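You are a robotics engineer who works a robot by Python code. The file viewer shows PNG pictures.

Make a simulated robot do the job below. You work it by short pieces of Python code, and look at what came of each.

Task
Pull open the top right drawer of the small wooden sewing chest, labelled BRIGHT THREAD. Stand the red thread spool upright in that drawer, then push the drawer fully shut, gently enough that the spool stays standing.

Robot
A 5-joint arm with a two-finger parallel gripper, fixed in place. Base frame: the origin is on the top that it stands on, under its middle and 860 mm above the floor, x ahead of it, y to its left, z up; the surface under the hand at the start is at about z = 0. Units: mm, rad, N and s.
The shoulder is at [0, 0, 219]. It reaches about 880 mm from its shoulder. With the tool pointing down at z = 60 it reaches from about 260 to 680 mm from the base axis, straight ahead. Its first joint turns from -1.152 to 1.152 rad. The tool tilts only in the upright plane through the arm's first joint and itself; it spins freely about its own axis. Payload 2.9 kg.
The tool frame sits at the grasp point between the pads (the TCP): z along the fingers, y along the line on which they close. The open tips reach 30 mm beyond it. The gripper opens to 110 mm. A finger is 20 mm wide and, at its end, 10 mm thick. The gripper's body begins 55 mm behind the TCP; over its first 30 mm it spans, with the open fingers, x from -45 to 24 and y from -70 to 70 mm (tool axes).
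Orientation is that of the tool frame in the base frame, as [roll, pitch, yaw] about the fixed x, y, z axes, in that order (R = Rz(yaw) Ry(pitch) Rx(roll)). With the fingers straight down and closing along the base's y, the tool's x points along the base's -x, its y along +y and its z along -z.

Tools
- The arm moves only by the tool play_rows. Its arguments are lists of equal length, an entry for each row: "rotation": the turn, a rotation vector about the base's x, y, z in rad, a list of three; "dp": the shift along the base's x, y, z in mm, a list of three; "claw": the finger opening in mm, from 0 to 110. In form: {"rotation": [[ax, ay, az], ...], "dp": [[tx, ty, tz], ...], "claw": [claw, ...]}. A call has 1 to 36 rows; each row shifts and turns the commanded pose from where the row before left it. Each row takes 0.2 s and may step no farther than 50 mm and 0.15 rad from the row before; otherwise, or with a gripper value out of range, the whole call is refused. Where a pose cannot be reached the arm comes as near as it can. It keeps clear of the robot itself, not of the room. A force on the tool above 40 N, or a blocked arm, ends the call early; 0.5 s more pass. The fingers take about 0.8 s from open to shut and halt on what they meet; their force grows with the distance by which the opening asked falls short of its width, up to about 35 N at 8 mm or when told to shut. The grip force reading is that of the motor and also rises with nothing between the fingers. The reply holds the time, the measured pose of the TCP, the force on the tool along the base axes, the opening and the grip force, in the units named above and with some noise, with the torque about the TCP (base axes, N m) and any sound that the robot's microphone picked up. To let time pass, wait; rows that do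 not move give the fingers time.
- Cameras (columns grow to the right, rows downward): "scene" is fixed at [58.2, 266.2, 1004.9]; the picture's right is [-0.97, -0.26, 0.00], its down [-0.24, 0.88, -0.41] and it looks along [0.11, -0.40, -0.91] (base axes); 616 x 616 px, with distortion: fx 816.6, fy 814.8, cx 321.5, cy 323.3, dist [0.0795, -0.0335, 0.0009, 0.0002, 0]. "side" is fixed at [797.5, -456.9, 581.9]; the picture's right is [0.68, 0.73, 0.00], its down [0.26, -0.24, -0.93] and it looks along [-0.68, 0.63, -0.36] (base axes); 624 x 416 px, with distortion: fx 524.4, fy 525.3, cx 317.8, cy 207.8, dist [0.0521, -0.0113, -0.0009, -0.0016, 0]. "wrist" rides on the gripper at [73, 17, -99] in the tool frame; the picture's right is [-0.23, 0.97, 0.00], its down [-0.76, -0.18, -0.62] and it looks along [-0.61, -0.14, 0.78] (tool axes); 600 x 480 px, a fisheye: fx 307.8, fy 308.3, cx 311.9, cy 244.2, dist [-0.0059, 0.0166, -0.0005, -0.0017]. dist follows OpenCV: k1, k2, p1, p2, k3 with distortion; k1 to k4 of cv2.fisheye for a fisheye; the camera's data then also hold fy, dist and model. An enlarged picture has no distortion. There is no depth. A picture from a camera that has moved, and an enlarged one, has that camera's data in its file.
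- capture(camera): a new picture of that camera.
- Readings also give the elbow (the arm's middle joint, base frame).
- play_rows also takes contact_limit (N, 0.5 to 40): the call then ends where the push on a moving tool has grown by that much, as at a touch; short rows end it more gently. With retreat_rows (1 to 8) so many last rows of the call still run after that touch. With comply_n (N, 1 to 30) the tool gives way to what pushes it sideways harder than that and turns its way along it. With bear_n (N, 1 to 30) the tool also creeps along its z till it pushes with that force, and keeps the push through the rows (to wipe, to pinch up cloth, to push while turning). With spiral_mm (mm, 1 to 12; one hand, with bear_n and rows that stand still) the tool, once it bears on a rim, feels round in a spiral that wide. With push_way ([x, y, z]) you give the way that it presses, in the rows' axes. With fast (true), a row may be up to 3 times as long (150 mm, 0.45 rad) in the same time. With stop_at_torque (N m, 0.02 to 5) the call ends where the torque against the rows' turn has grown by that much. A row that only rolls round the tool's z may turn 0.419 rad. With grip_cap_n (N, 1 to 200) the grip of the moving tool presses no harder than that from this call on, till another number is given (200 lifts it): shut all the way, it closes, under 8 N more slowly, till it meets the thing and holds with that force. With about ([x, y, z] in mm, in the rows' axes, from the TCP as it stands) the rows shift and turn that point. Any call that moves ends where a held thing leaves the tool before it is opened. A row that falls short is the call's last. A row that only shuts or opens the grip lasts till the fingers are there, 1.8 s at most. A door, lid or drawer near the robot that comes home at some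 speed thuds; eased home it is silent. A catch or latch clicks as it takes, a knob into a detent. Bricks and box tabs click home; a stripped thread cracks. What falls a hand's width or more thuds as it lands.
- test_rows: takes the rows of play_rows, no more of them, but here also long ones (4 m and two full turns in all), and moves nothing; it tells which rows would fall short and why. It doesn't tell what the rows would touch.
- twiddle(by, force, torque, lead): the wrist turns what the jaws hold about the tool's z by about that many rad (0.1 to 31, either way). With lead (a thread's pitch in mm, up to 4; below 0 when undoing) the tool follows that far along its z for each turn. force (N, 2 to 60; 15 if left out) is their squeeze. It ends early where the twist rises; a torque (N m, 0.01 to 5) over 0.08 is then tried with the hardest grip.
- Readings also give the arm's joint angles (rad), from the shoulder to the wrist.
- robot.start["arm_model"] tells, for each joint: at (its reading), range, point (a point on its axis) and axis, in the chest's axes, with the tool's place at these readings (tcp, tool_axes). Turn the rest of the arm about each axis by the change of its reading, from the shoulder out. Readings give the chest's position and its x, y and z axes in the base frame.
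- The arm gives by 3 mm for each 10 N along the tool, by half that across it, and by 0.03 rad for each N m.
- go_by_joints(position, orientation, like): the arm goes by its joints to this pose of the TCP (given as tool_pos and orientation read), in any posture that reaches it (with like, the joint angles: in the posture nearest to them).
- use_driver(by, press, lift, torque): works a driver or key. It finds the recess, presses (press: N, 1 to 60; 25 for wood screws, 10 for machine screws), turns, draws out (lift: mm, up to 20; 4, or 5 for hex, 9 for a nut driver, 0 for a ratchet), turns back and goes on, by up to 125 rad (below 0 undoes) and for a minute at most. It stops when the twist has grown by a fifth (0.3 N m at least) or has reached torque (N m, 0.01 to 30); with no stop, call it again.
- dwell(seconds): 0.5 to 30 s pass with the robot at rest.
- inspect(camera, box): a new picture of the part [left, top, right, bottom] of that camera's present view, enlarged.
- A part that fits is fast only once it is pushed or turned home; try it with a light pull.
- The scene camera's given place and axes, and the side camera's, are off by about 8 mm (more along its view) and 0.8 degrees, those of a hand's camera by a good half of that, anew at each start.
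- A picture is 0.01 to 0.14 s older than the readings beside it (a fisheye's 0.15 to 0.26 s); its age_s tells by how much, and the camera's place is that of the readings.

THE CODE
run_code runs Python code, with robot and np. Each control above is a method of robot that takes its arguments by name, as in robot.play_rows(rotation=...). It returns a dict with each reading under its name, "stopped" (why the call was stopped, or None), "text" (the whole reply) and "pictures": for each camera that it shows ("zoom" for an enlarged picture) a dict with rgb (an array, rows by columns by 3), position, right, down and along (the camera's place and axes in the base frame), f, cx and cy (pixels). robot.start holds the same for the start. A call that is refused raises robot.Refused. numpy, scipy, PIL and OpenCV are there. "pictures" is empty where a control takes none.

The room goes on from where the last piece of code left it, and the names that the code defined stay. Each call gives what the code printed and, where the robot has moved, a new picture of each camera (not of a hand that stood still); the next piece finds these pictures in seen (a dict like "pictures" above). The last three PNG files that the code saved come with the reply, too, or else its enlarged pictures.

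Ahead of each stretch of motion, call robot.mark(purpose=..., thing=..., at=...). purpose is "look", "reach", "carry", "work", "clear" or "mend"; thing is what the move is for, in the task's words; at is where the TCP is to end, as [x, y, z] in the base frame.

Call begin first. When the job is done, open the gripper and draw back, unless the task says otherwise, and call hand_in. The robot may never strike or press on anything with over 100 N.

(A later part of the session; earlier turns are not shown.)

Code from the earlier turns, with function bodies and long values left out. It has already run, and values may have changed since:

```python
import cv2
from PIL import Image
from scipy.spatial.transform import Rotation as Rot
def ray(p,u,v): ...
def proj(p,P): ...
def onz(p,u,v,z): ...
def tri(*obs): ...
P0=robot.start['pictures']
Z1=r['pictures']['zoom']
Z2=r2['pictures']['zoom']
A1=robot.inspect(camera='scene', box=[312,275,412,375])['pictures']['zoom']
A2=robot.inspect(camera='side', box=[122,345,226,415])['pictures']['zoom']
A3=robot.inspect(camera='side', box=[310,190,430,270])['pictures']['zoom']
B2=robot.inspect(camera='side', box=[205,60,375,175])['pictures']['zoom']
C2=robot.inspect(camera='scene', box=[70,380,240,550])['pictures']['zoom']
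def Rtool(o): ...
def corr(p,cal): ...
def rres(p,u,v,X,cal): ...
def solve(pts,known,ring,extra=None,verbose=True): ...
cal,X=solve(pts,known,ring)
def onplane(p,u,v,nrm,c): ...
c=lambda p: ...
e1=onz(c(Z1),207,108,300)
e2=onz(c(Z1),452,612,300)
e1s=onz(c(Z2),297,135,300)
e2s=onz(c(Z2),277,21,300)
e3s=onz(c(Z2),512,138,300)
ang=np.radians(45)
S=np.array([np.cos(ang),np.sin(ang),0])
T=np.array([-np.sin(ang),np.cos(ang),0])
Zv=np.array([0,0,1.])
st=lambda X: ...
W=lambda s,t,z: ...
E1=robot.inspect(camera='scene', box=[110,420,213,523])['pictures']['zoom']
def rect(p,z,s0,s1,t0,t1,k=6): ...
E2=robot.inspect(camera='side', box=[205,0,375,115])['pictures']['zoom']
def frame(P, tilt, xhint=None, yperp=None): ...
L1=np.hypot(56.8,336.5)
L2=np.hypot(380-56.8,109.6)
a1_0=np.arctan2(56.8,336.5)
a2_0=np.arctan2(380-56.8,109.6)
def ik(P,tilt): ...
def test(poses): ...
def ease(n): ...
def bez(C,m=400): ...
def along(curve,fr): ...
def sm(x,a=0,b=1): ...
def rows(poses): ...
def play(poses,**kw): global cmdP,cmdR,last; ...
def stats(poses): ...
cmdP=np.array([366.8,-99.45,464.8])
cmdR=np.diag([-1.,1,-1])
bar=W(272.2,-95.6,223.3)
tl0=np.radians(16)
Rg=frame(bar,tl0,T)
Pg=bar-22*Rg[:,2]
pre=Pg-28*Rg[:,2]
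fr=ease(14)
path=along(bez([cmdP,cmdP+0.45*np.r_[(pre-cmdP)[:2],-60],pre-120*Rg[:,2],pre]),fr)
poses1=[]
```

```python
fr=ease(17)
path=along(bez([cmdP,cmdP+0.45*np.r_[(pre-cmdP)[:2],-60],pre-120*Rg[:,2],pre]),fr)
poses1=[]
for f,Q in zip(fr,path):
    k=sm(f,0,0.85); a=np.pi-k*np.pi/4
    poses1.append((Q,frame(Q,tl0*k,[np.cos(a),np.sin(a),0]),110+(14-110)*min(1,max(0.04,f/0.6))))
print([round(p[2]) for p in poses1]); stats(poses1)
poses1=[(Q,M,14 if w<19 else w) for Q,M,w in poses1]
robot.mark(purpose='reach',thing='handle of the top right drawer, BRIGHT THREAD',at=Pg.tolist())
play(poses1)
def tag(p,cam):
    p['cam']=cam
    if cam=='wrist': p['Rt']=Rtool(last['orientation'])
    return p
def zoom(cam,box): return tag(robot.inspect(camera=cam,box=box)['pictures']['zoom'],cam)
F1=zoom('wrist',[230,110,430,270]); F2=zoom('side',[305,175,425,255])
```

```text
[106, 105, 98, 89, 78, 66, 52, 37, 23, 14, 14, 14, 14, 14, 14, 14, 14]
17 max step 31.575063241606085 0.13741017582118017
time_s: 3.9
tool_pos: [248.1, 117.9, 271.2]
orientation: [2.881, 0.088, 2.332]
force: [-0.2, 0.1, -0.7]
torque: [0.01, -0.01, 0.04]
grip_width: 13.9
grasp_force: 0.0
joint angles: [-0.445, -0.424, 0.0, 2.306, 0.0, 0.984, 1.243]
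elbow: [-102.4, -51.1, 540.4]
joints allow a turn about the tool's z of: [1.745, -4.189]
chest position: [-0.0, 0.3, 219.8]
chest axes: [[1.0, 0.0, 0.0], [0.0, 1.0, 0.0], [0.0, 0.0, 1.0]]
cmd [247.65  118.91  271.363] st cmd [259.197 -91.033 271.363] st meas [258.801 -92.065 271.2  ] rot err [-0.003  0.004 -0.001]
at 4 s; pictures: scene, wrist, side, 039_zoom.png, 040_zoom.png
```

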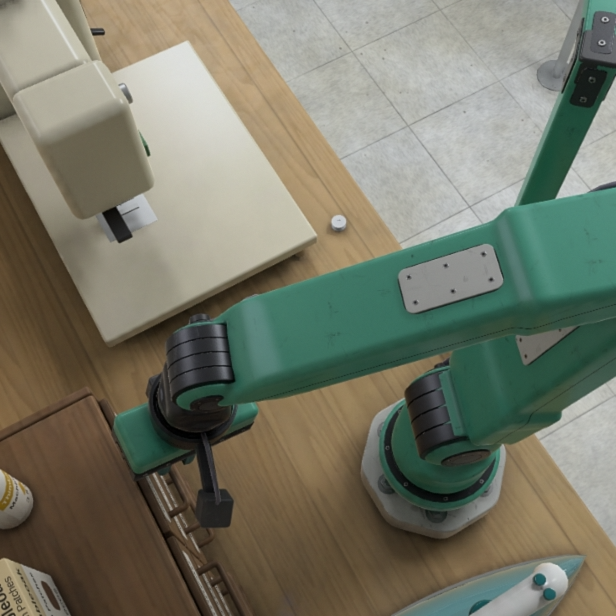

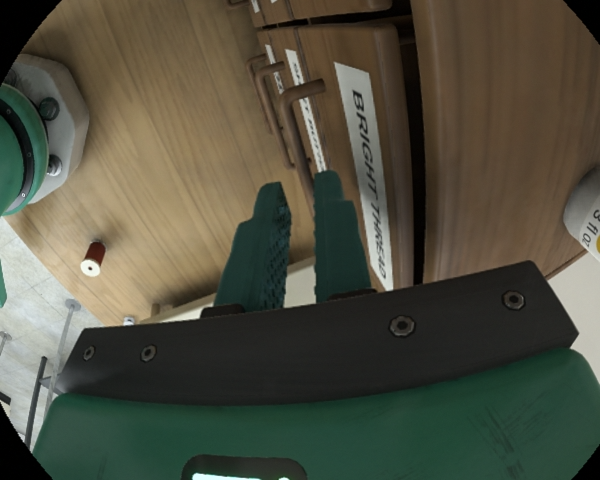

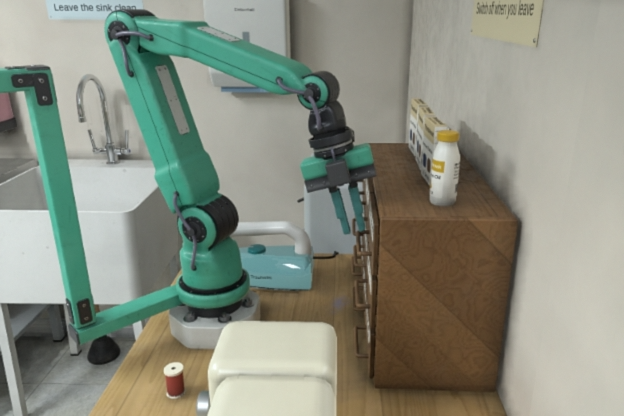

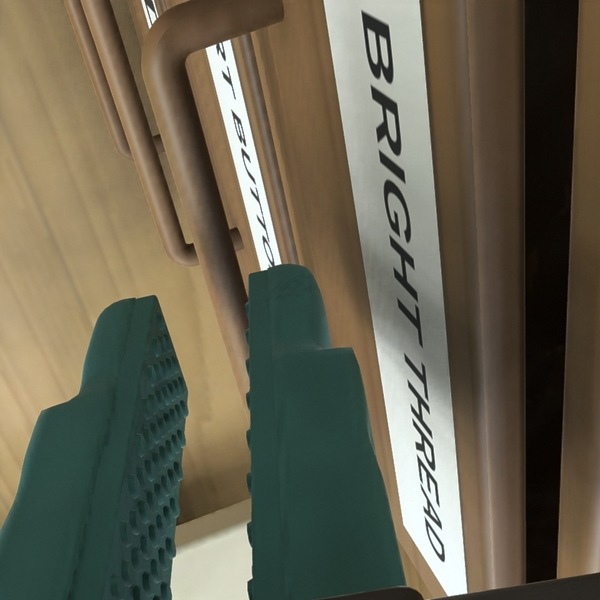

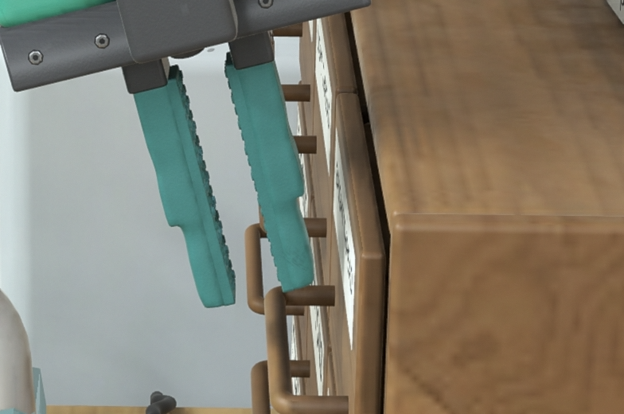

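```python
def fingers(P,R,w):
    L=[]
    for sg in (-1,1):
        q=[P+R@np.array([x,sg*(w/2+y),30]) for x,y in ((-10,0),(10,0),(10,10),(-10,10))]
        L+=[(q[i],q[(i+1)%4]) for i in range(4)]+[(a,a-27*R[:,2]) for a in q]
    return L
def overlay(p,segs,name):
    im=p['rgb'].copy()
    for col,L in segs:
        for a,b in L:
            uv=proj(c(p),np.linspace(a,b,12))
            cv2.polylines(im,[np.round(uv*16).astype(np.int32)],False,col,1,cv2.LINE_AA,4)
    Image.fromarray(im).save(name)
Pm=np.array(last['tool_pos']);Rm=Rtool(last['orientation'])
def handle(d): return [(W(272.2-d,-138.2,223.3),W(272.2-d,-53,223.3)),(W(272.2-d,-138.2,223.3),W(291.8-d,-138.2,223.3)),(W(272.2-d,-53,223.3),W(291.8-d,-53,223.3))]
lab=[(X['lab_un'],X['lab_uf']),(X['lab_ln'],X['lab_lf']),(X['lab_un'],X['lab_ln'])]
segs=[((255,0,0),fingers(Pm,Rm,13.9)),((0,255,0),handle(0)+lab)]
overlay(F1,segs,'o1.png');overlay(F2,segs,'o2.png')
F3=zoom('wrist',[45,220,145,300])
sp=X['spool_top']
overlay(F3,[((0,255,0),[(sp,sp*[1,1,0])])],'o3.png')
```

```text
at 4 s; pictures: o1.png, o2.png, o3.png
```

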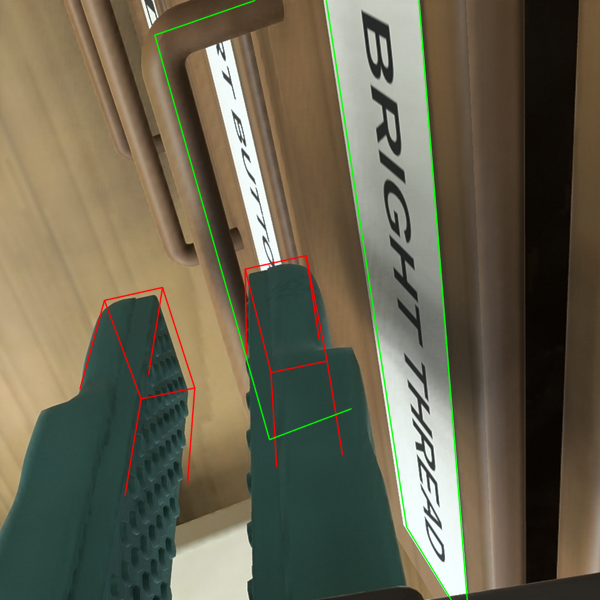

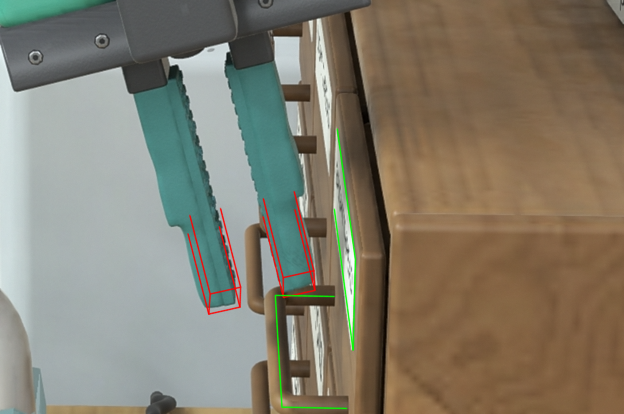

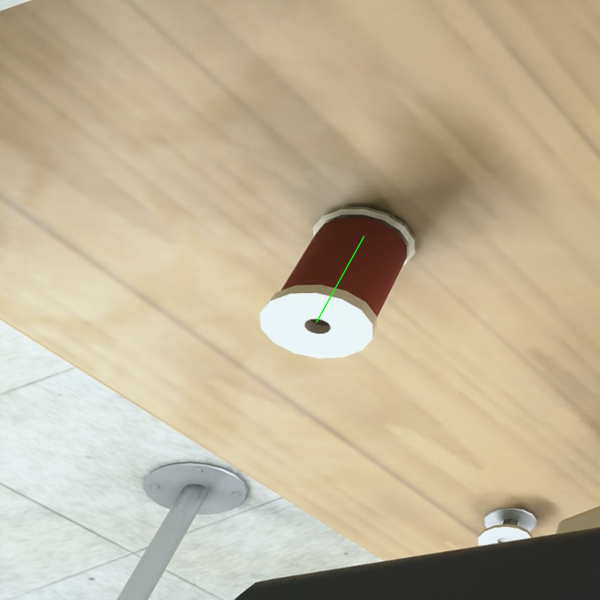

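```python
Pg2=Pg-0.5*S+0.5*Rg[:,2]
p0=cmdP.copy()
play([(p0+(Pg2-p0)*f,Rg,14) for f in ease(6)],contact_limit=6)
if not last['stopped']:
    play([(cmdP,cmdR,0)],grip_cap_n=20)
G1=zoom('wrist',[230,110,430,270]); G2=zoom('side',[305,175,425,255])
```

```text
time_s: 5.7
tool_pos: [255.8, 120.6, 243.8]
orientation: [2.881, 0.09, 2.332]
force: [0.5, 0.1, -0.2]
torque: [0.0, 0.05, -0.01]
grip_width: 13.9
grasp_force: 0.0
joint angles: [-0.443, -0.368, 0.0, 2.354, 0.0, 0.878, 1.241]
elbow: [-83.7, -45.9, 547.3]
joints allow a turn about the tool's z of: [1.745, -4.189]
chest position: [-0.0, 0.3, 219.8]
chest axes: [[1.0, 0.0, 0.0], [0.0, 1.0, 0.0], [0.0, 0.0, 1.0]]
cmd [254.378 121.956 243.967] st cmd [266.109 -93.636 243.967] st meas [266.155 -95.601 243.8  ] rot err [-0.004  0.002 -0.001]
time_s: 6.4
tool_pos: [255.9, 120.6, 243.9]
orientation: [2.881, 0.09, 2.332]
force: [0.5, -1.3, 0.2]
mean force: [0.53, 0.1, 0.16]
torque: [0.0, -0.03, 0.0]
grip_width: 6.7
grasp_force: 25.1
joint angles: [-0.443, -0.368, 0.0, 2.354, 0.0, 0.878, 1.241]
elbow: [-83.7, -45.9, 547.3]
joints allow a turn about the tool's z of: [1.745, -4.189]
chest position: [-0.0, 0.3, 219.8]
chest axes: [[1.0, 0.0, 0.0], [0.0, 1.0, 0.0], [0.0, 0.0, 1.0]]
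cmd [254.378 121.956 243.967] st cmd [266.109 -93.636 243.967] st meas [266.226 -95.672 243.9  ] rot err [-0.004  0.002 -0.001]
at 6 s; pictures: scene, wrist, side, 045_zoom.png, 046_zoom.png
```

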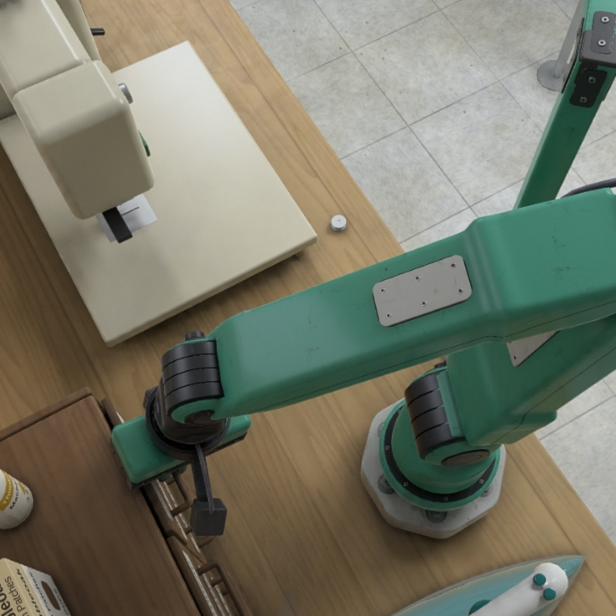

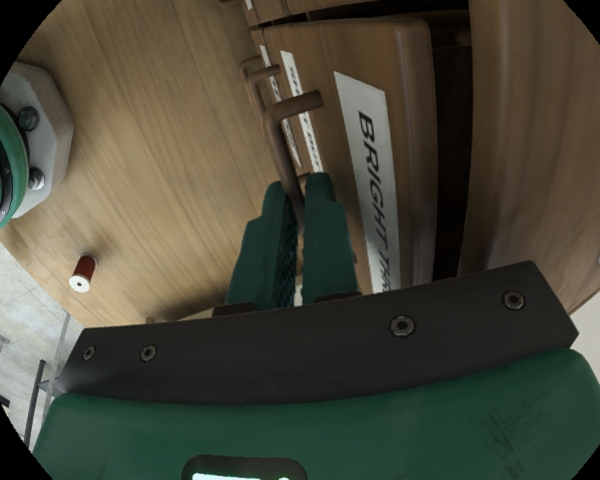

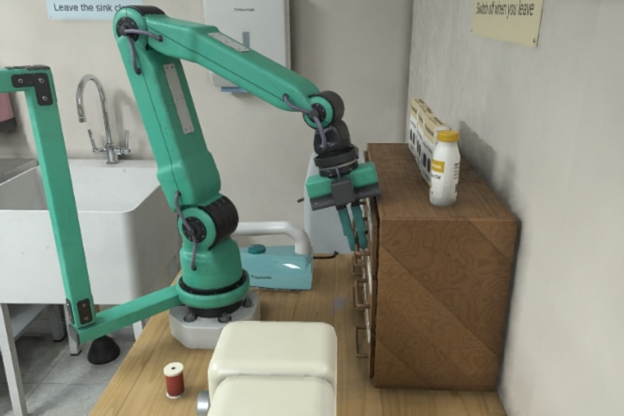

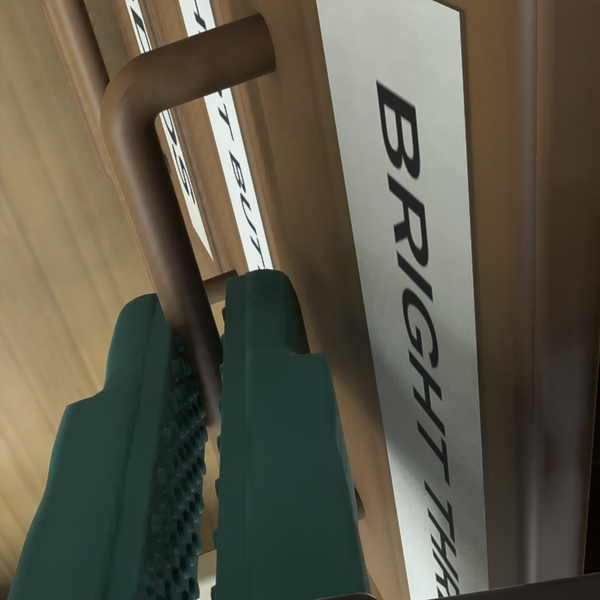

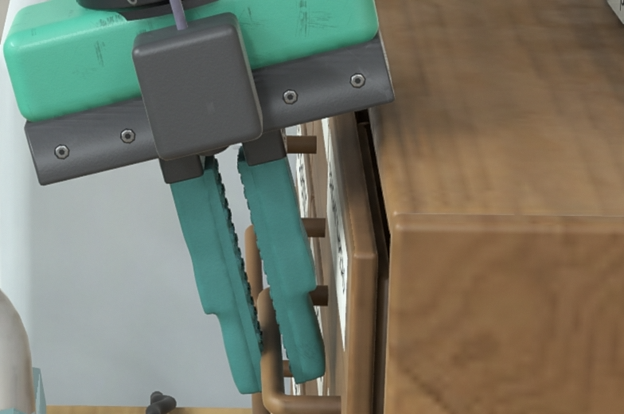

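```python
b0=cmdP+21.5*cmdR[:,2]
n=24
v=np.minimum(1,np.minimum(np.arange(1,n+1),np.arange(n,0,-1))/3); fr=np.cumsum(v)/v.sum()
poses=[]
for f in fr:
    b=b0-109*f*S
    daz=np.arctan2(-b@T,b@S); daz0=np.arctan2(-b0@T,b0@S)
    tl=np.arcsin(np.sin(tl0)*np.sin(daz0)/np.sin(daz))
    M=frame(b,tl,T); poses.append((b-21.5*M[:,2],M,0))
print(np.degrees(tl)); stats(poses); tx=test(poses); print(tx)
if 'every row' in tx:
    robot.mark(purpose='work',thing='pull open the top right drawer, BRIGHT THREAD',at=poses[-1][0].tolist())
    play(poses,contact_limit=15)
    H1=zoom('scene',[80,340,300,560]); H2=zoom('side',[240,160,420,280])
```

```text
10.404110593512154
24 max step 4.8526791131286435 0.004922777293021427
every row is in reach
time_s: 11.5
tool_pos: [180.4, 46.2, 242.8]
orientation: [2.983, 0.092, 2.341]
force: [1.4, -0.5, -0.4]
torque: [-0.01, -0.07, 0.01]
grip_width: 6.7
grasp_force: 24.6
joint angles: [-0.253, -0.66, 0.0, 2.506, 0.0, 1.112, 1.047]
elbow: [-176.4, -43.1, 506.3]
joints allow a turn about the tool's z of: [1.92, -4.014]
chest position: [-0.0, 0.3, 219.8]
chest axes: [[1.0, 0.0, 0.0], [0.0, 1.0, 0.0], [0.0, 0.0, 1.0]]
cmd [178.888  46.471 244.447] st cmd [159.352 -93.633 244.447] st meas [160.23  -94.894 242.8  ] rot err [-0.    -0.002 -0.001]
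at 12 s; pictures: scene, wrist, side, 050_zoom.png, 051_zoom.png
```

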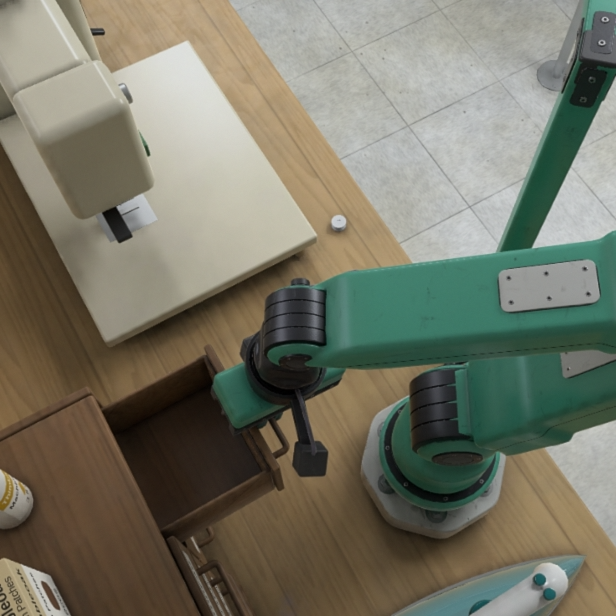

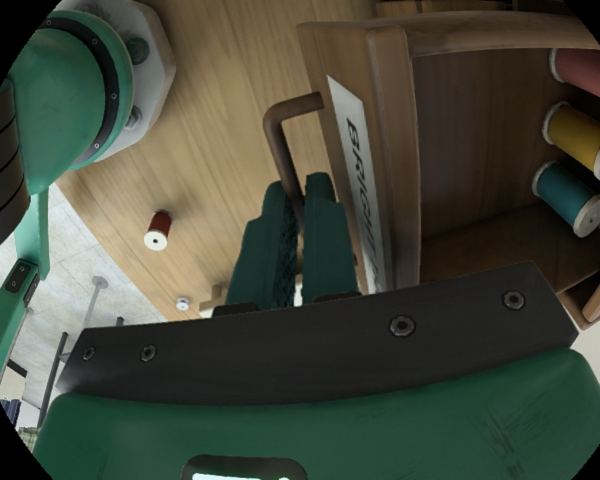

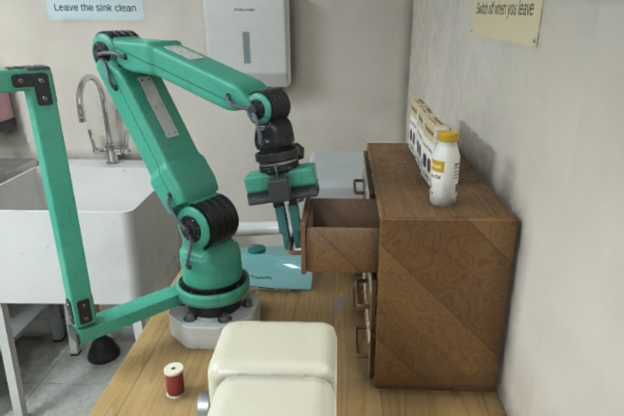

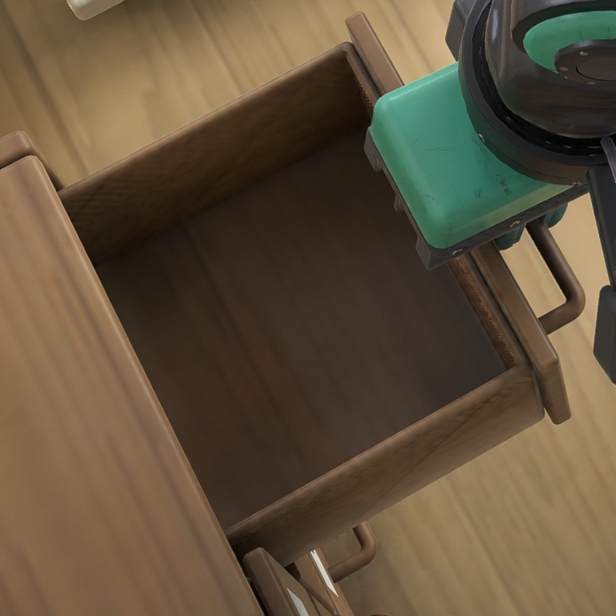

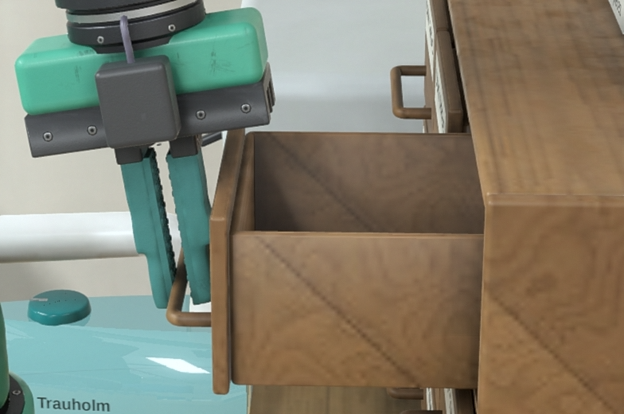

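```python
Wp=tag(seen['wrist'],'wrist')
a=tri((c(H1),346,50),(c(H2),240,232)); print('inner top corner near',st(a[0]),a[1])
b=tri((c(H1),511,368),(c(H2),254,135)); print('inner top corner far',st(b[0]),b[1])
print('front top',st(tri((c(H1),364,13),(c(H2),212,220))[0]))
tw=st(a[0])[1]
print('floor line scene',st(onplane(c(H1),98,264,T,tw)),st(onplane(c(H1),364,125,T,tw)))
print('floor line wrist',st(onplane(c(Wp),421,238,T,tw)),st(onplane(c(Wp),536,203,T,tw)))
print('wall bottom',st(onplane(c(H2),234,384,T,tw-4)),st(onplane(c(H2),476,389,T,tw-4)),'top',st(onplane(c(H2),236,236,T,tw-4)),st(onplane(c(H2),480,238,T,tw-4)))
print('front bottom',st(onplane(c(H2),215,394,T,-166)))
for u,v in ((547,180),(560,123),(565,63)): print('other spool',st(onz(c(Wp),u,v,205)))
print('spool',tri((c(Wp),155.5,240.5),(c(A1),308,271),(c(A2),307,138),(c(F3),317,325)))
print('flange dia',np.linalg.norm(onz(c(A1),237,271,46)-onz(c(A1),379,271,46)),'thread',np.linalg.norm(onz(c(A1),240,325,18)-onz(c(A1),365,325,18)))
H3=zoom('wrist',[400,30,600,290])
```

```text
inner top corner near [ 194.82  -159.576  275.579] [0.9, 0.9]
inner top corner far [195.858 -33.417 274.849] [1.1, 1.1]
front top [ 183.453 -165.457  283.424]
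floor line scene [ 306.325 -159.576  204.126] [ 197.918 -159.576  202.262]
floor line wrist [ 228.38  -159.576  202.55 ] [ 326.659 -159.576  206.125]
wall bottom [ 192.779 -163.576  203.586] [ 300.366 -163.576  203.699] top [ 194.196 -163.576  275.318] [ 299.205 -163.576  276.427]
front bottom [ 184.416 -166.     199.653]
other spool [ 334.376 -141.796  205.   ]
other spool [335.754 -97.367 205.   ]
other spool [333.02 -57.15 205.  ]
spool (array([ 127.773, -155.141,   46.769]), [1.6, 0.7, 0.5, 0.9])
flange dia 29.96557468078684 thread 27.01370655708139
at 12 s; pictures: 053_zoom.png
```

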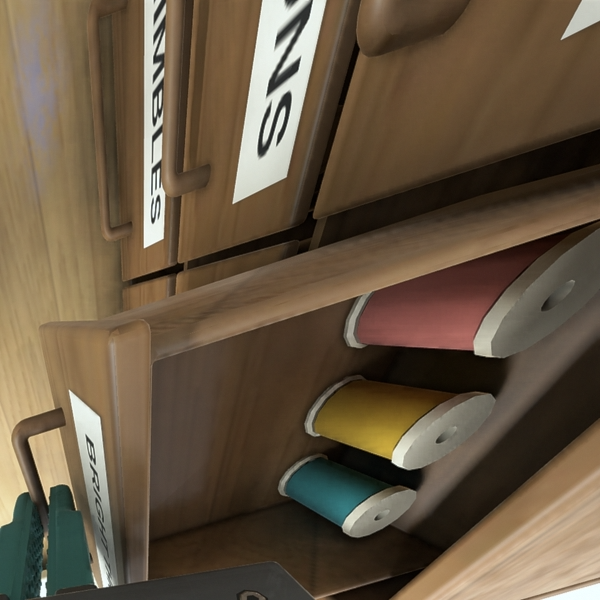

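```python
def boxpts(lo,hi,d=4):
    g=np.meshgrid(*[np.linspace(a,b,max(2,int(abs(b-a)/d)+1)) for a,b in zip(lo,hi)]); return np.stack([x.ravel() for x in g],1)
def hand(w):
    L=[boxpts((-25,-60,-102),(25,60,-55),6),boxpts((-45,-17,-94),(-24,17,-59)),boxpts((55,-5,-130),(105,40,-80),8),boxpts((-42,-42,-240),(42,42,-102),14)]
    for sg in (-1,1):
        L+=[boxpts((-10,sg*w/2,2),(10,sg*(w/2+10),30),3),boxpts((-10,sg*w/2,-43),(10,sg*(w/2+15),2)),boxpts((-13,sg*w/2,-66),(13,sg*(w/2+17),-43))]
    return np.concatenate(L)
def obst(d):
    return {'chest':((298.5,-178,0),(498,267,300)),'front':((291.8-d,-166,199),(298.5-d,-25,285)),'fwall':((298.5-d,-164,203),(304-d,-29,276)),
     'wn':((298.5-d,-164,203),(298.5,-159,276)),'wf':((298.5-d,-34,203),(298.5,-29,276)),'left':((291.8,-20,15),(298.5,260,285)),
     'bar':((268.7-d,-142,219.8),(275.7-d,-49.5,226.8)),'pn':((268.7-d,-142,219.8),(291.8-d,-134.5,226.8)),'pf':((268.7-d,-57,219.8),(291.8-d,-49.5,226.8)),
     'bed':((-30,-700,0),(281,-330,56)),'post':((-205,-175,60),(-160,-130,510)),'bottle':((380,-120,300),(425,-72,420))}
def clear(poses,d):
    for Q,M,w in poses:
        Pw=Q+hand(w)@M.T; A=np.stack([Pw@S,Pw@T,Pw[:,2]],1); o={}
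        for k,(lo,hi) in obst(d).items():
            o[k]=np.linalg.norm(np.maximum(0,np.maximum(np.array(lo)-A,A-np.array(hi))),axis=1).min()
        print(st(Q).round(0),round(w),[(k,round(float(o[k]),1)) for k in sorted(o,key=o.get)[:3]])
cyl=lambda P: np.array([np.hypot(P[0],P[1]),200*np.arctan2(P[1],P[0]),P[2]])
uncyl=lambda C: np.stack([C[...,0]*np.cos(C[...,1]/200),C[...,0]*np.sin(C[...,1]/200),C[...,2]],-1)
tl_h=tl; tls=np.radians(-15)
spool=np.array([127.9,-155.0,0]); g=spool+[0,0,38]; Rs=frame(g,tls); Ps=g-15*Rs[:,2]
pre2=Ps-35*Rs[:,2]
c0=cyl(cmdP); c1=cyl(cmdP-45*cmdR[:,2]); c1b=cyl(cmdP-65*cmdR[:,2]); c4=cyl(pre2); c3=cyl(pre2-110*Rs[:,2]); c2=np.array([205,c4[1]+25,315])
fr=ease(20); path=along(uncyl(bez([c0,c1,c1b,c2,c3,c4])),fr)
poses2=[]
aS=np.arctan2(-spool[1],-spool[0]); aT=np.arctan2(T[1],T[0])
for f,Q in zip(fr,path):
    k=sm(f,0.08,0.85); a=aT+(aS-aT)*k
    poses2.append((Q,frame(Q,tl_h+(tls-tl_h)*k,[np.cos(a),np.sin(a),0]),14 if f<0.4 else min(52,14+38*(f-0.33)/0.35)))
stats(poses2); clear(poses2,108); print(test(poses2+[(Ps,Rs,52)]))
```

```text
20 max step 29.978271777956923 0.06903212494741418
[159. -93. 247.] 14 [('bar', 1.5), ('front', 2.6), ('fwall', 9.3)]
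[158. -93. 254.] 14 [('bar', 1.5), ('front', 3.8), ('fwall', 10.5)]
[155. -93. 265.] 14 [('front', 6.1), ('bar', 8.8), ('fwall', 12.8)]
[ 150. -100.  278.] 14 [('front', 11.2), ('fwall', 18.1), ('bar', 21.9)]
[ 142. -115.  287.] 14 [('front', 20.1), ('fwall', 28.0), ('bar', 31.1)]
[ 129. -134.  289.] 14 [('front', 32.6), ('bar', 35.4), ('pn', 36.0)]
[ 113. -154.  287.] 14 [('bar', 41.7), ('pn', 41.7), ('front', 48.3)]
[  94. -173.  280.] 14 [('bar', 58.0), ('pn', 58.0), ('front', 58.6)]
[  73. -189.  268.] 24 [('front', 62.8), ('fwall', 73.7), ('wn', 73.7)]
[  51. -202.  253.] 32 [('front', 76.5), ('fwall', 86.1), ('wn', 86.1)]
[  30. -212.  234.] 41 [('front', 96.9), ('fwall', 104.6), ('wn', 104.6)]
[  12. -218.  211.] 49 [('bar', 116.9), ('pn', 116.9), ('front', 117.4)]
[  -2. -222.  188.] 52 [('post', 104.9), ('bar', 125.9), ('pn', 125.9)]
[ -11. -222.  164.] 52 [('post', 96.0), ('bed', 127.1), ('bar', 129.7)]
[ -17. -222.  141.] 52 [('post', 90.4), ('bed', 116.2), ('bar', 130.7)]
[ -19. -220.  122.] 52 [('post', 87.0), ('bed', 110.4), ('bar', 132.3)]
[ -20. -217.  107.] 52 [('post', 85.3), ('bed', 108.5), ('bar', 133.7)]
[ -21. -215.   95.] 52 [('post', 84.4), ('bed', 100.9), ('bar', 134.2)]
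[ -20. -214.   89.] 52 [('post', 84.0), ('bed', 96.2), ('bar', 134.3)]
[ -20. -213.   86.] 52 [('post', 83.9), ('bed', 94.7), ('bar', 134.3)]
every row is in reach
at 12 s; pictures: scene, wrist, side
```

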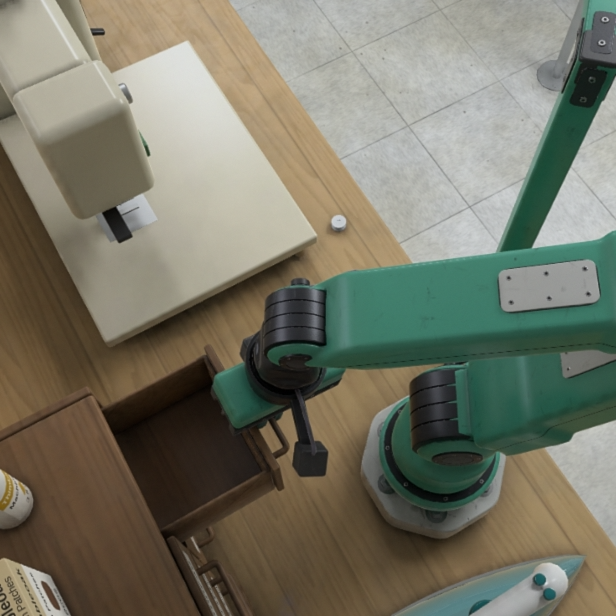

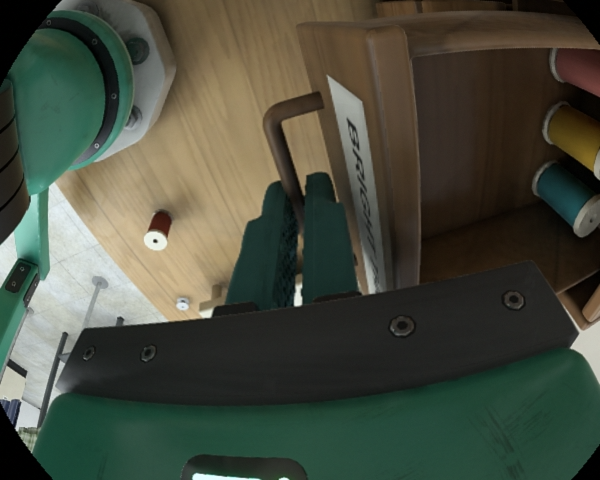

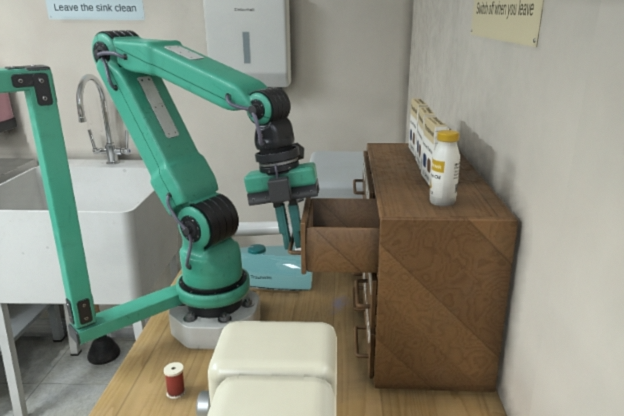

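```python
robot.mark(purpose='clear',thing='handle of the top right drawer',at=cmdP.tolist())
play([(cmdP,cmdR,14)])
robot.mark(purpose='reach',thing='red thread spool',at=Ps.tolist())
play(poses2)
I1=zoom('wrist',[210,90,410,250]); I2=zoom('side',[130,310,290,416])
Pm=np.array(last['tool_pos']);Rm=Rtool(last['orientation'])
def circ(C,r,n=16): 
    q=[C+r*np.array([np.cos(a),np.sin(a),0]) for a in np.linspace(0,2*np.pi,n+1)]; return list(zip(q[:-1],q[1:]))
segs=[((255,0,0),fingers(Pm,Rm,last['grip_width'])),((0,255,0),circ(spool,15)+circ(spool+46.3*Zv,15))]
overlay(I1,segs,'o1.png');overlay(I2,segs,'o2.png')
```

```text
time_s: 12.1
tool_pos: [179.8, 45.8, 242.8]
orientation: [2.982, 0.092, 2.341]
force: [0.2, -0.2, -0.4]
mean force: [1.31, -0.53, -0.13]
torque: [0.0, 0.01, 0.01]
grip_width: 13.7
grasp_force: 0.1
joint angles: [-0.257, -0.663, 0.0, 2.508, 0.0, 1.114, 1.051]
elbow: [-181.5, -47.6, 505.1]
joints allow a turn about the tool's z of: [1.92, -4.014]
chest position: [-0.0, 0.3, 219.8]
chest axes: [[1.0, 0.0, 0.0], [0.0, 1.0, 0.0], [0.0, 0.0, 1.0]]
cmd [178.888  46.471 244.447] st cmd [159.352 -93.633 244.447] st meas [159.523 -94.752 242.8  ] rot err [ 0.    -0.002 -0.001]
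time_s: 16.6
tool_pos: [135.5, -164.0, 83.8]
orientation: [-3.141, -0.259, 2.265]
force: [-0.1, 0.1, 0.3]
torque: [-0.01, 0.0, 0.0]
grip_width: 52.3
grasp_force: 0.0
joint angles: [0.88, 0.098, 0.0, 2.496, 0.0, 0.805, -0.003]
elbow: [39.5, -49.2, 556.4]
joints allow a turn about the tool's z of: [2.967, -2.967]
chest position: [-0.0, 0.3, 219.8]
chest axes: [[1.0, 0.0, 0.0], [0.0, 1.0, 0.0], [0.0, 0.0, 1.0]]
cmd [ 136.136 -164.982   86.296] st cmd [ -20.397 -212.922   86.296] st meas [ -20.153 -211.778   83.8  ] rot err [-0.003 -0.001  0.004]
at 17 s; pictures: scene, wrist, side, o1.png, o2.png
```

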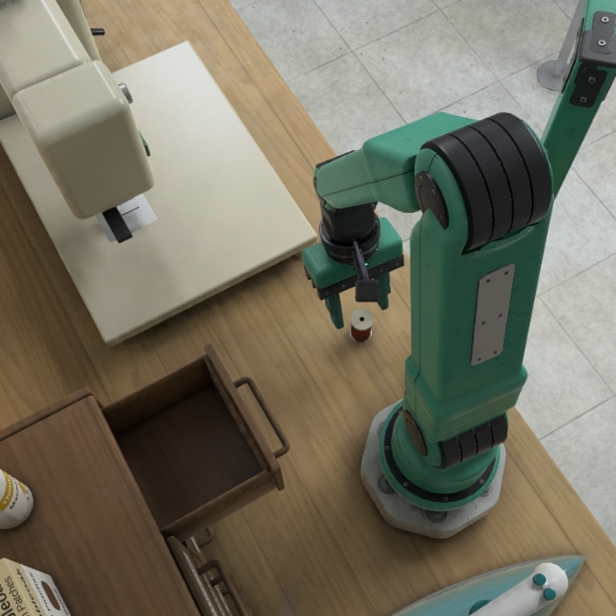

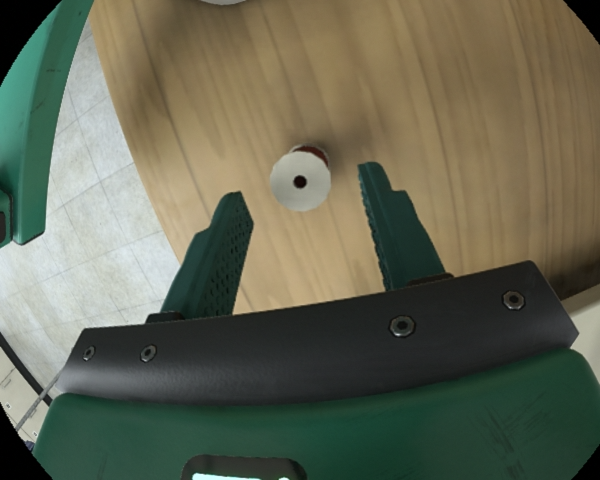

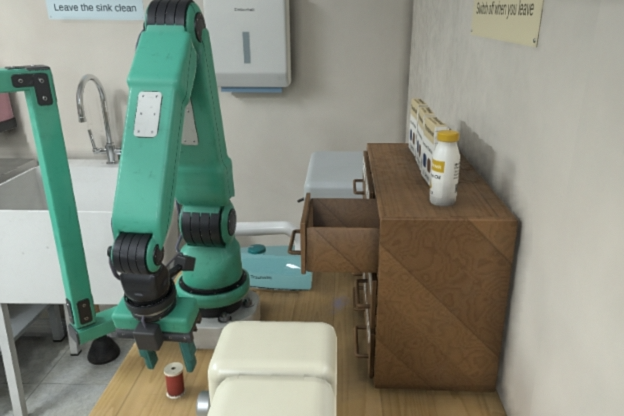

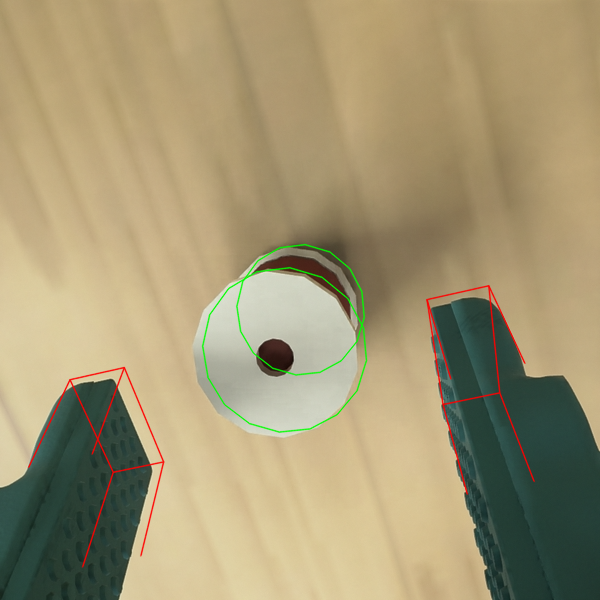

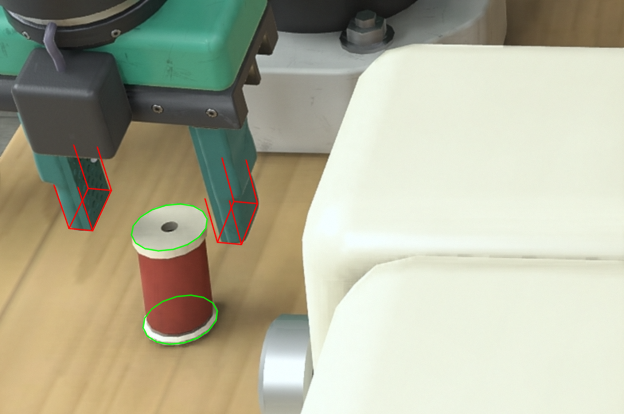

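```python
Ps2=Ps-0.7*Rs[:,1]-1.0*Rs[:,2]; Rs2=frame(Ps2,tls); p0=cmdP.copy()
play([(p0+(Ps2-p0)*f,frame(p0+(Ps2-p0)*f,tls),52) for f in ease(5)])
if not last['stopped']:
    play([(cmdP,cmdR,0)],grip_cap_n=15)
J1=zoom('wrist',[210,130,410,290]); J2=zoom('side',[120,340,234,416])
Pgrasp=np.array(last['tool_pos']);Rgrasp=Rtool(last['orientation'])
```

```text
time_s: 18.0
tool_pos: [130.8, -157.4, 54.2]
orientation: [-3.141, -0.261, 2.259]
force: [0.0, 0.4, -0.6]
torque: [0.0, 0.04, -0.01]
grip_width: 52.3
grasp_force: 0.0
joint angles: [0.878, 0.19, 0.0, 2.536, 0.0, 0.675, 0.005]
elbow: [60.0, -72.2, 546.2]
joints allow a turn about the tool's z of: [2.967, -2.967]
chest position: [-0.0, 0.3, 219.8]
chest axes: [[1.0, 0.0, 0.0], [0.0, 1.0, 0.0], [0.0, 0.0, 1.0]]
cmd [ 129.996 -158.64    53.455] st cmd [ -20.254 -204.096   53.455] st meas [ -18.809 -203.788   54.2  ] rot err [-0.001 -0.     0.002]
time_s: 19.7
tool_pos: [130.7, -157.4, 54.1]
orientation: [-3.141, -0.263, 2.259]
force: [0.6, 0.0, 0.2]
mean force: [0.11, -0.1, 0.2]
torque: [0.02, 0.0, 0.01]
grip_width: 28.3
grasp_force: 13.5
joint angles: [0.878, 0.192, 0.0, 2.536, 0.0, 0.674, 0.005]
elbow: [60.0, -72.2, 546.2]
joints allow a turn about the tool's z of: [2.967, -2.967]
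chest position: [-0.0, 0.3, 219.8]
chest axes: [[1.0, 0.0, 0.0], [0.0, 1.0, 0.0], [0.0, 0.0, 1.0]]
cmd [ 129.996 -158.64    53.455] st cmd [ -20.254 -204.096   53.455] st meas [ -18.88  -203.717   54.1  ] rot err [0.001 0.001 0.002]
at 20 s; pictures: scene, wrist, side, 063_zoom.png, 064_zoom.png
```

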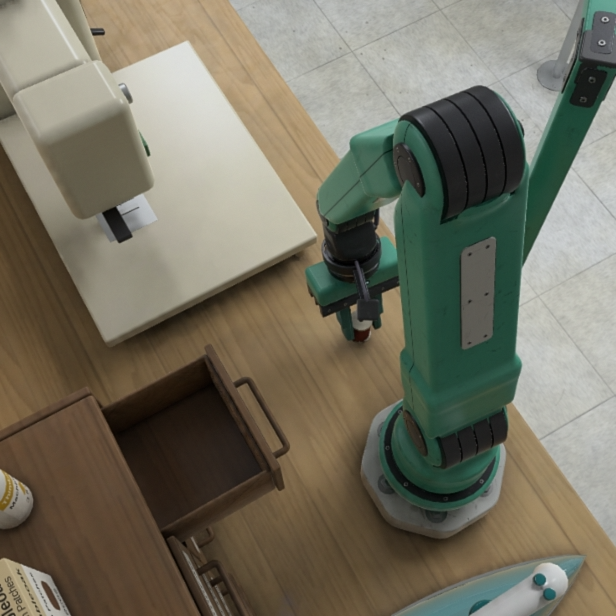

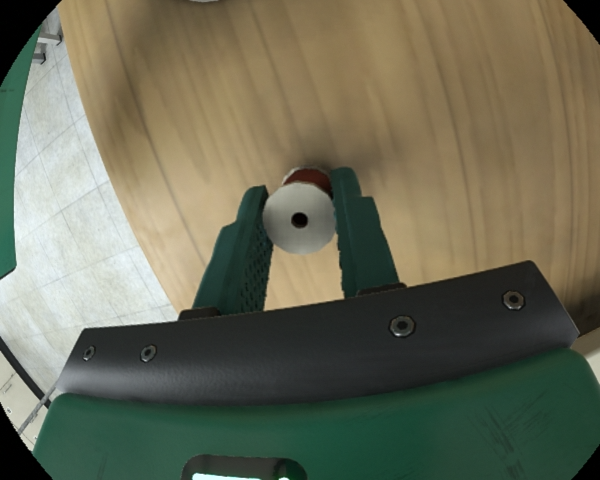

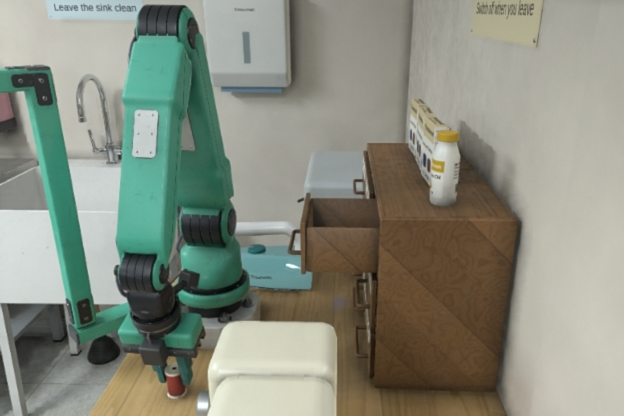

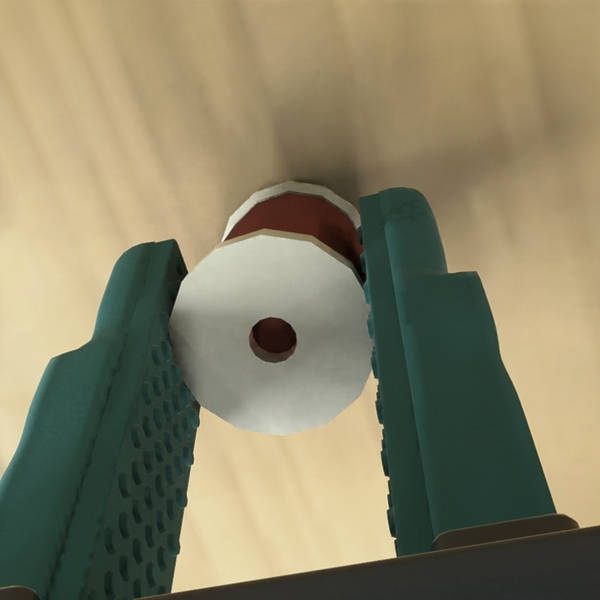

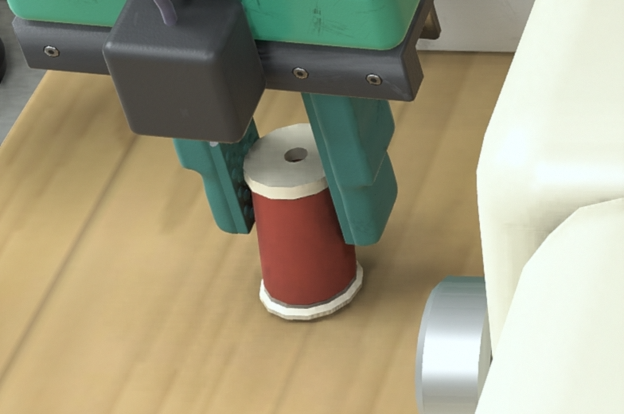

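```python
sp_tool=(np.array([spool+[15*np.cos(a),15*np.sin(a),z] for a in np.linspace(0,6.28,16) for z in (0,12,24,36,46)])-Pgrasp)@Rgrasp
hand0=hand
hand=lambda w: np.concatenate([hand0(29),sp_tool])
tgt=W(232,-93,206); radv=np.r_[tgt[:2],0]/np.hypot(*tgt[:2])
Pp=tgt+3.8*radv+54.1*Zv
pre3=Pp+18*Zv
c0=cyl(cmdP);c5=cyl(pre3)
C=[c0,c0+[0,0,230],[212,-130,430],[c5[0],c5[1]-10,440],c5+[0,0,130],c5]
fr=ease(25); path=along(uncyl(bez(C)),fr)
poses3=[(Q,frame(Q,tls),0) for Q in path]
stats(poses3); clear(poses3+[(Pp,frame(Pp,tls),0)],108); print(test(poses3+[(Pp,frame(Pp,tls),0)]))
hand=hand0
clear([(Pp-4*Zv,frame(Pp,tls),46)],108)
```

```text
25 max step 39.44788746150403 0.15202838552424713
[ -20. -204.   56.] 0 [('bed', 79.9), ('post', 82.1), ('bar', 134.9)]
[ -20. -204.   63.] 0 [('post', 82.1), ('bed', 84.3), ('bar', 134.5)]
[ -20. -204.   76.] 0 [('post', 82.3), ('bed', 92.4), ('bar', 134.1)]
[ -20. -204.   92.] 0 [('post', 82.7), ('bed', 104.8), ('bar', 133.4)]
[ -19. -204.  114.] 0 [('post', 83.7), ('bed', 114.2), ('bar', 132.2)]
[ -17. -205.  139.] 0 [('post', 85.5), ('bed', 117.2), ('bar', 132.1)]
[ -14. -206.  167.] 0 [('post', 88.7), ('bed', 126.5), ('bar', 127.7)]
[  -8. -207.  199.] 0 [('post', 94.1), ('bar', 127.0), ('pn', 127.0)]
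[  -0. -209.  232.] 0 [('post', 102.6), ('front', 128.4), ('bar', 132.8)]
[  12. -210.  267.] 0 [('post', 115.2), ('front', 123.8), ('fwall', 133.5)]
[  29. -212.  301.] 0 [('front', 125.5), ('bar', 129.2), ('pn', 129.2)]
[  52. -211.  333.] 0 [('front', 115.7), ('fwall', 124.3), ('wn', 124.3)]
[  80. -208.  360.] 0 [('front', 97.2), ('fwall', 107.6), ('wn', 107.6)]
[ 112. -199.  381.] 0 [('front', 77.4), ('fwall', 88.2), ('wn', 88.2)]
[ 145. -184.  395.] 0 [('front', 63.4), ('fwall', 74.6), ('wn', 74.6)]
[ 175. -164.  401.] 0 [('front', 61.8), ('fwall', 70.9), ('wn', 70.9)]
[ 200. -141.  398.] 0 [('front', 58.5), ('fwall', 67.5), ('wn', 67.6)]
[ 219. -120.  384.] 0 [('front', 46.0), ('fwall', 54.1), ('wn', 59.7)]
[ 229. -105.  362.] 0 [('front', 30.6), ('fwall', 35.1), ('wn', 51.1)]
[234. -98. 338.] 0 [('fwall', 20.7), ('front', 24.7), ('wn', 47.5)]
[235. -95. 317.] 0 [('front', 19.9), ('fwall', 20.0), ('wf', 35.4)]
[235. -95. 300.] 0 [('fwall', 14.1), ('front', 19.6), ('wf', 31.4)]
[236. -94. 288.] 0 [('fwall', 14.2), ('front', 19.7), ('wf', 31.2)]
[236. -94. 281.] 0 [('fwall', 14.2), ('front', 19.7), ('chest', 26.0)]
[236. -94. 278.] 0 [('fwall', 14.2), ('front', 19.7), ('chest', 23.5)]
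[236. -94. 260.] 0 [('chest', 5.8), ('fwall', 14.2), ('front', 19.7)]
every row is in reach
[236. -94. 256.] 46 [('chest', 2.6), ('fwall', 11.1), ('front', 16.6)]
at 20 s; pictures: scene, wrist, side
```

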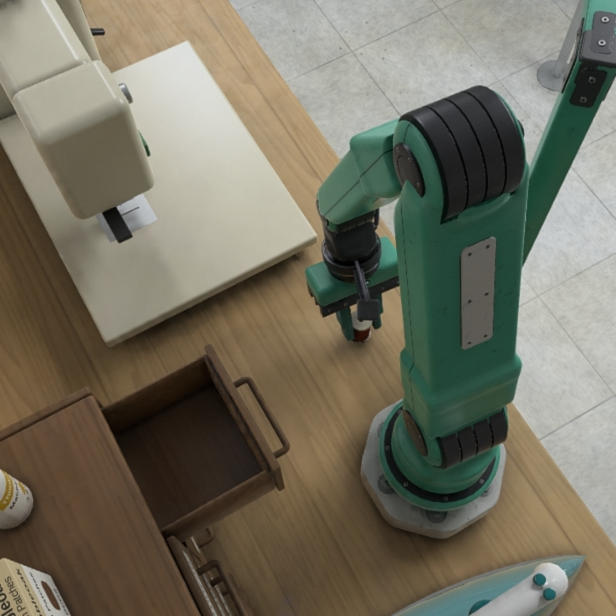

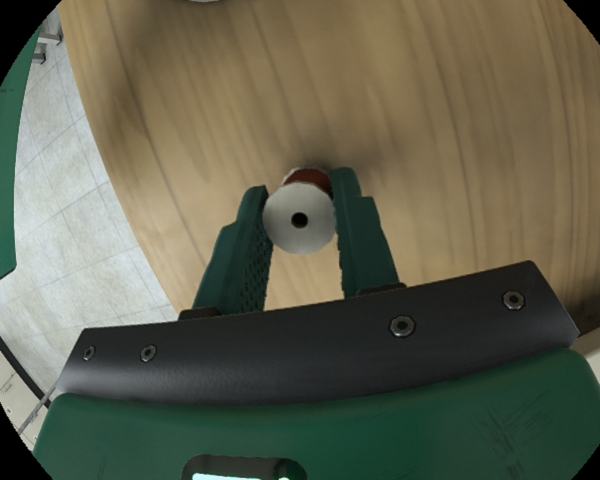

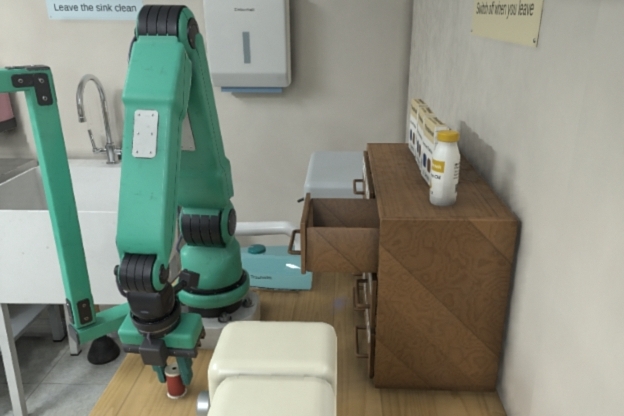

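```python
tgt=W(227,-93,206); radv=np.r_[tgt[:2],0]/np.hypot(*tgt[:2])
Pp=tgt+3.8*radv+54.1*Zv
pre3=Pp+15*Zv
c0=cyl(cmdP);c5=cyl(pre3)
C=[c0,c0+[0,0,210],[212,-125,410],[c5[0],c5[1]-10,425],c5+[0,0,125],c5]
fr=ease(27); path=along(uncyl(bez(C)),fr)
poses3=[(Q,frame(Q,tls),0) for Q in path]
hand=lambda w: np.concatenate([hand0(29),sp_tool])
stats(poses3); clear(poses3[12:23],108); hand=hand0
robot.mark(purpose='carry',thing='red thread spool, into the top right drawer',at=Pp.tolist())
play(poses3)
K1=zoom('wrist',[210,130,410,290]); K2=zoom('side',[280,160,430,260]); K3=zoom('scene',[80,340,300,560])
```

```text
27 max step 34.961810761493126 0.13500267373481836
[  56. -210.  320.] 0 [('front', 110.4), ('bar', 116.1), ('pn', 116.1)]
[  81. -206.  344.] 0 [('front', 89.9), ('fwall', 99.4), ('wn', 99.4)]
[ 109. -198.  363.] 0 [('front', 72.0), ('fwall', 81.8), ('wn', 81.8)]
[ 137. -185.  377.] 0 [('front', 53.5), ('fwall', 64.9), ('wn', 64.9)]
[ 164. -169.  386.] 0 [('front', 47.4), ('fwall', 57.6), ('wn', 57.6)]
[ 188. -149.  387.] 0 [('front', 48.4), ('fwall', 57.4), ('wn', 57.4)]
[ 207. -128.  381.] 0 [('front', 41.9), ('fwall', 50.9), ('wn', 53.9)]
[ 220. -111.  366.] 0 [('front', 28.9), ('fwall', 36.0), ('wn', 49.3)]
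[ 227. -101.  345.] 0 [('front', 18.9), ('fwall', 19.3), ('wn', 46.4)]
[229. -97. 325.] 0 [('fwall', 15.0), ('front', 18.6), ('wf', 40.0)]
[230. -95. 307.] 0 [('fwall', 9.9), ('front', 14.2), ('wf', 32.2)]
time_s: 25.6
tool_pos: [230.5, 97.7, 273.8]
orientation: [-3.14, -0.263, -2.747]
force: [0.2, -0.4, 0.2]
torque: [0.04, 0.02, -0.01]
grip_width: 28.3
grasp_force: 13.2
joint angles: [-0.4, -0.164, 0.0, 2.091, 0.0, 1.477, 0.005]
elbow: [-27.5, -11.1, 558.0]
joints allow a turn about the tool's z of: [2.967, -2.967]
chest position: [-0.0, 0.3, 219.8]
chest axes: [[1.0, 0.0, 0.0], [0.0, 1.0, 0.0], [0.0, 0.0, 1.0]]
cmd [229.779  96.22  275.1  ] st cmd [230.516 -94.441 275.1  ] st meas [232.072 -93.904 273.8  ] rot err [-0.002  0.001 -0.002]
at 26 s; pictures: scene, wrist, side, 069_zoom.png, 070_zoom.png, 071_zoom.png
```

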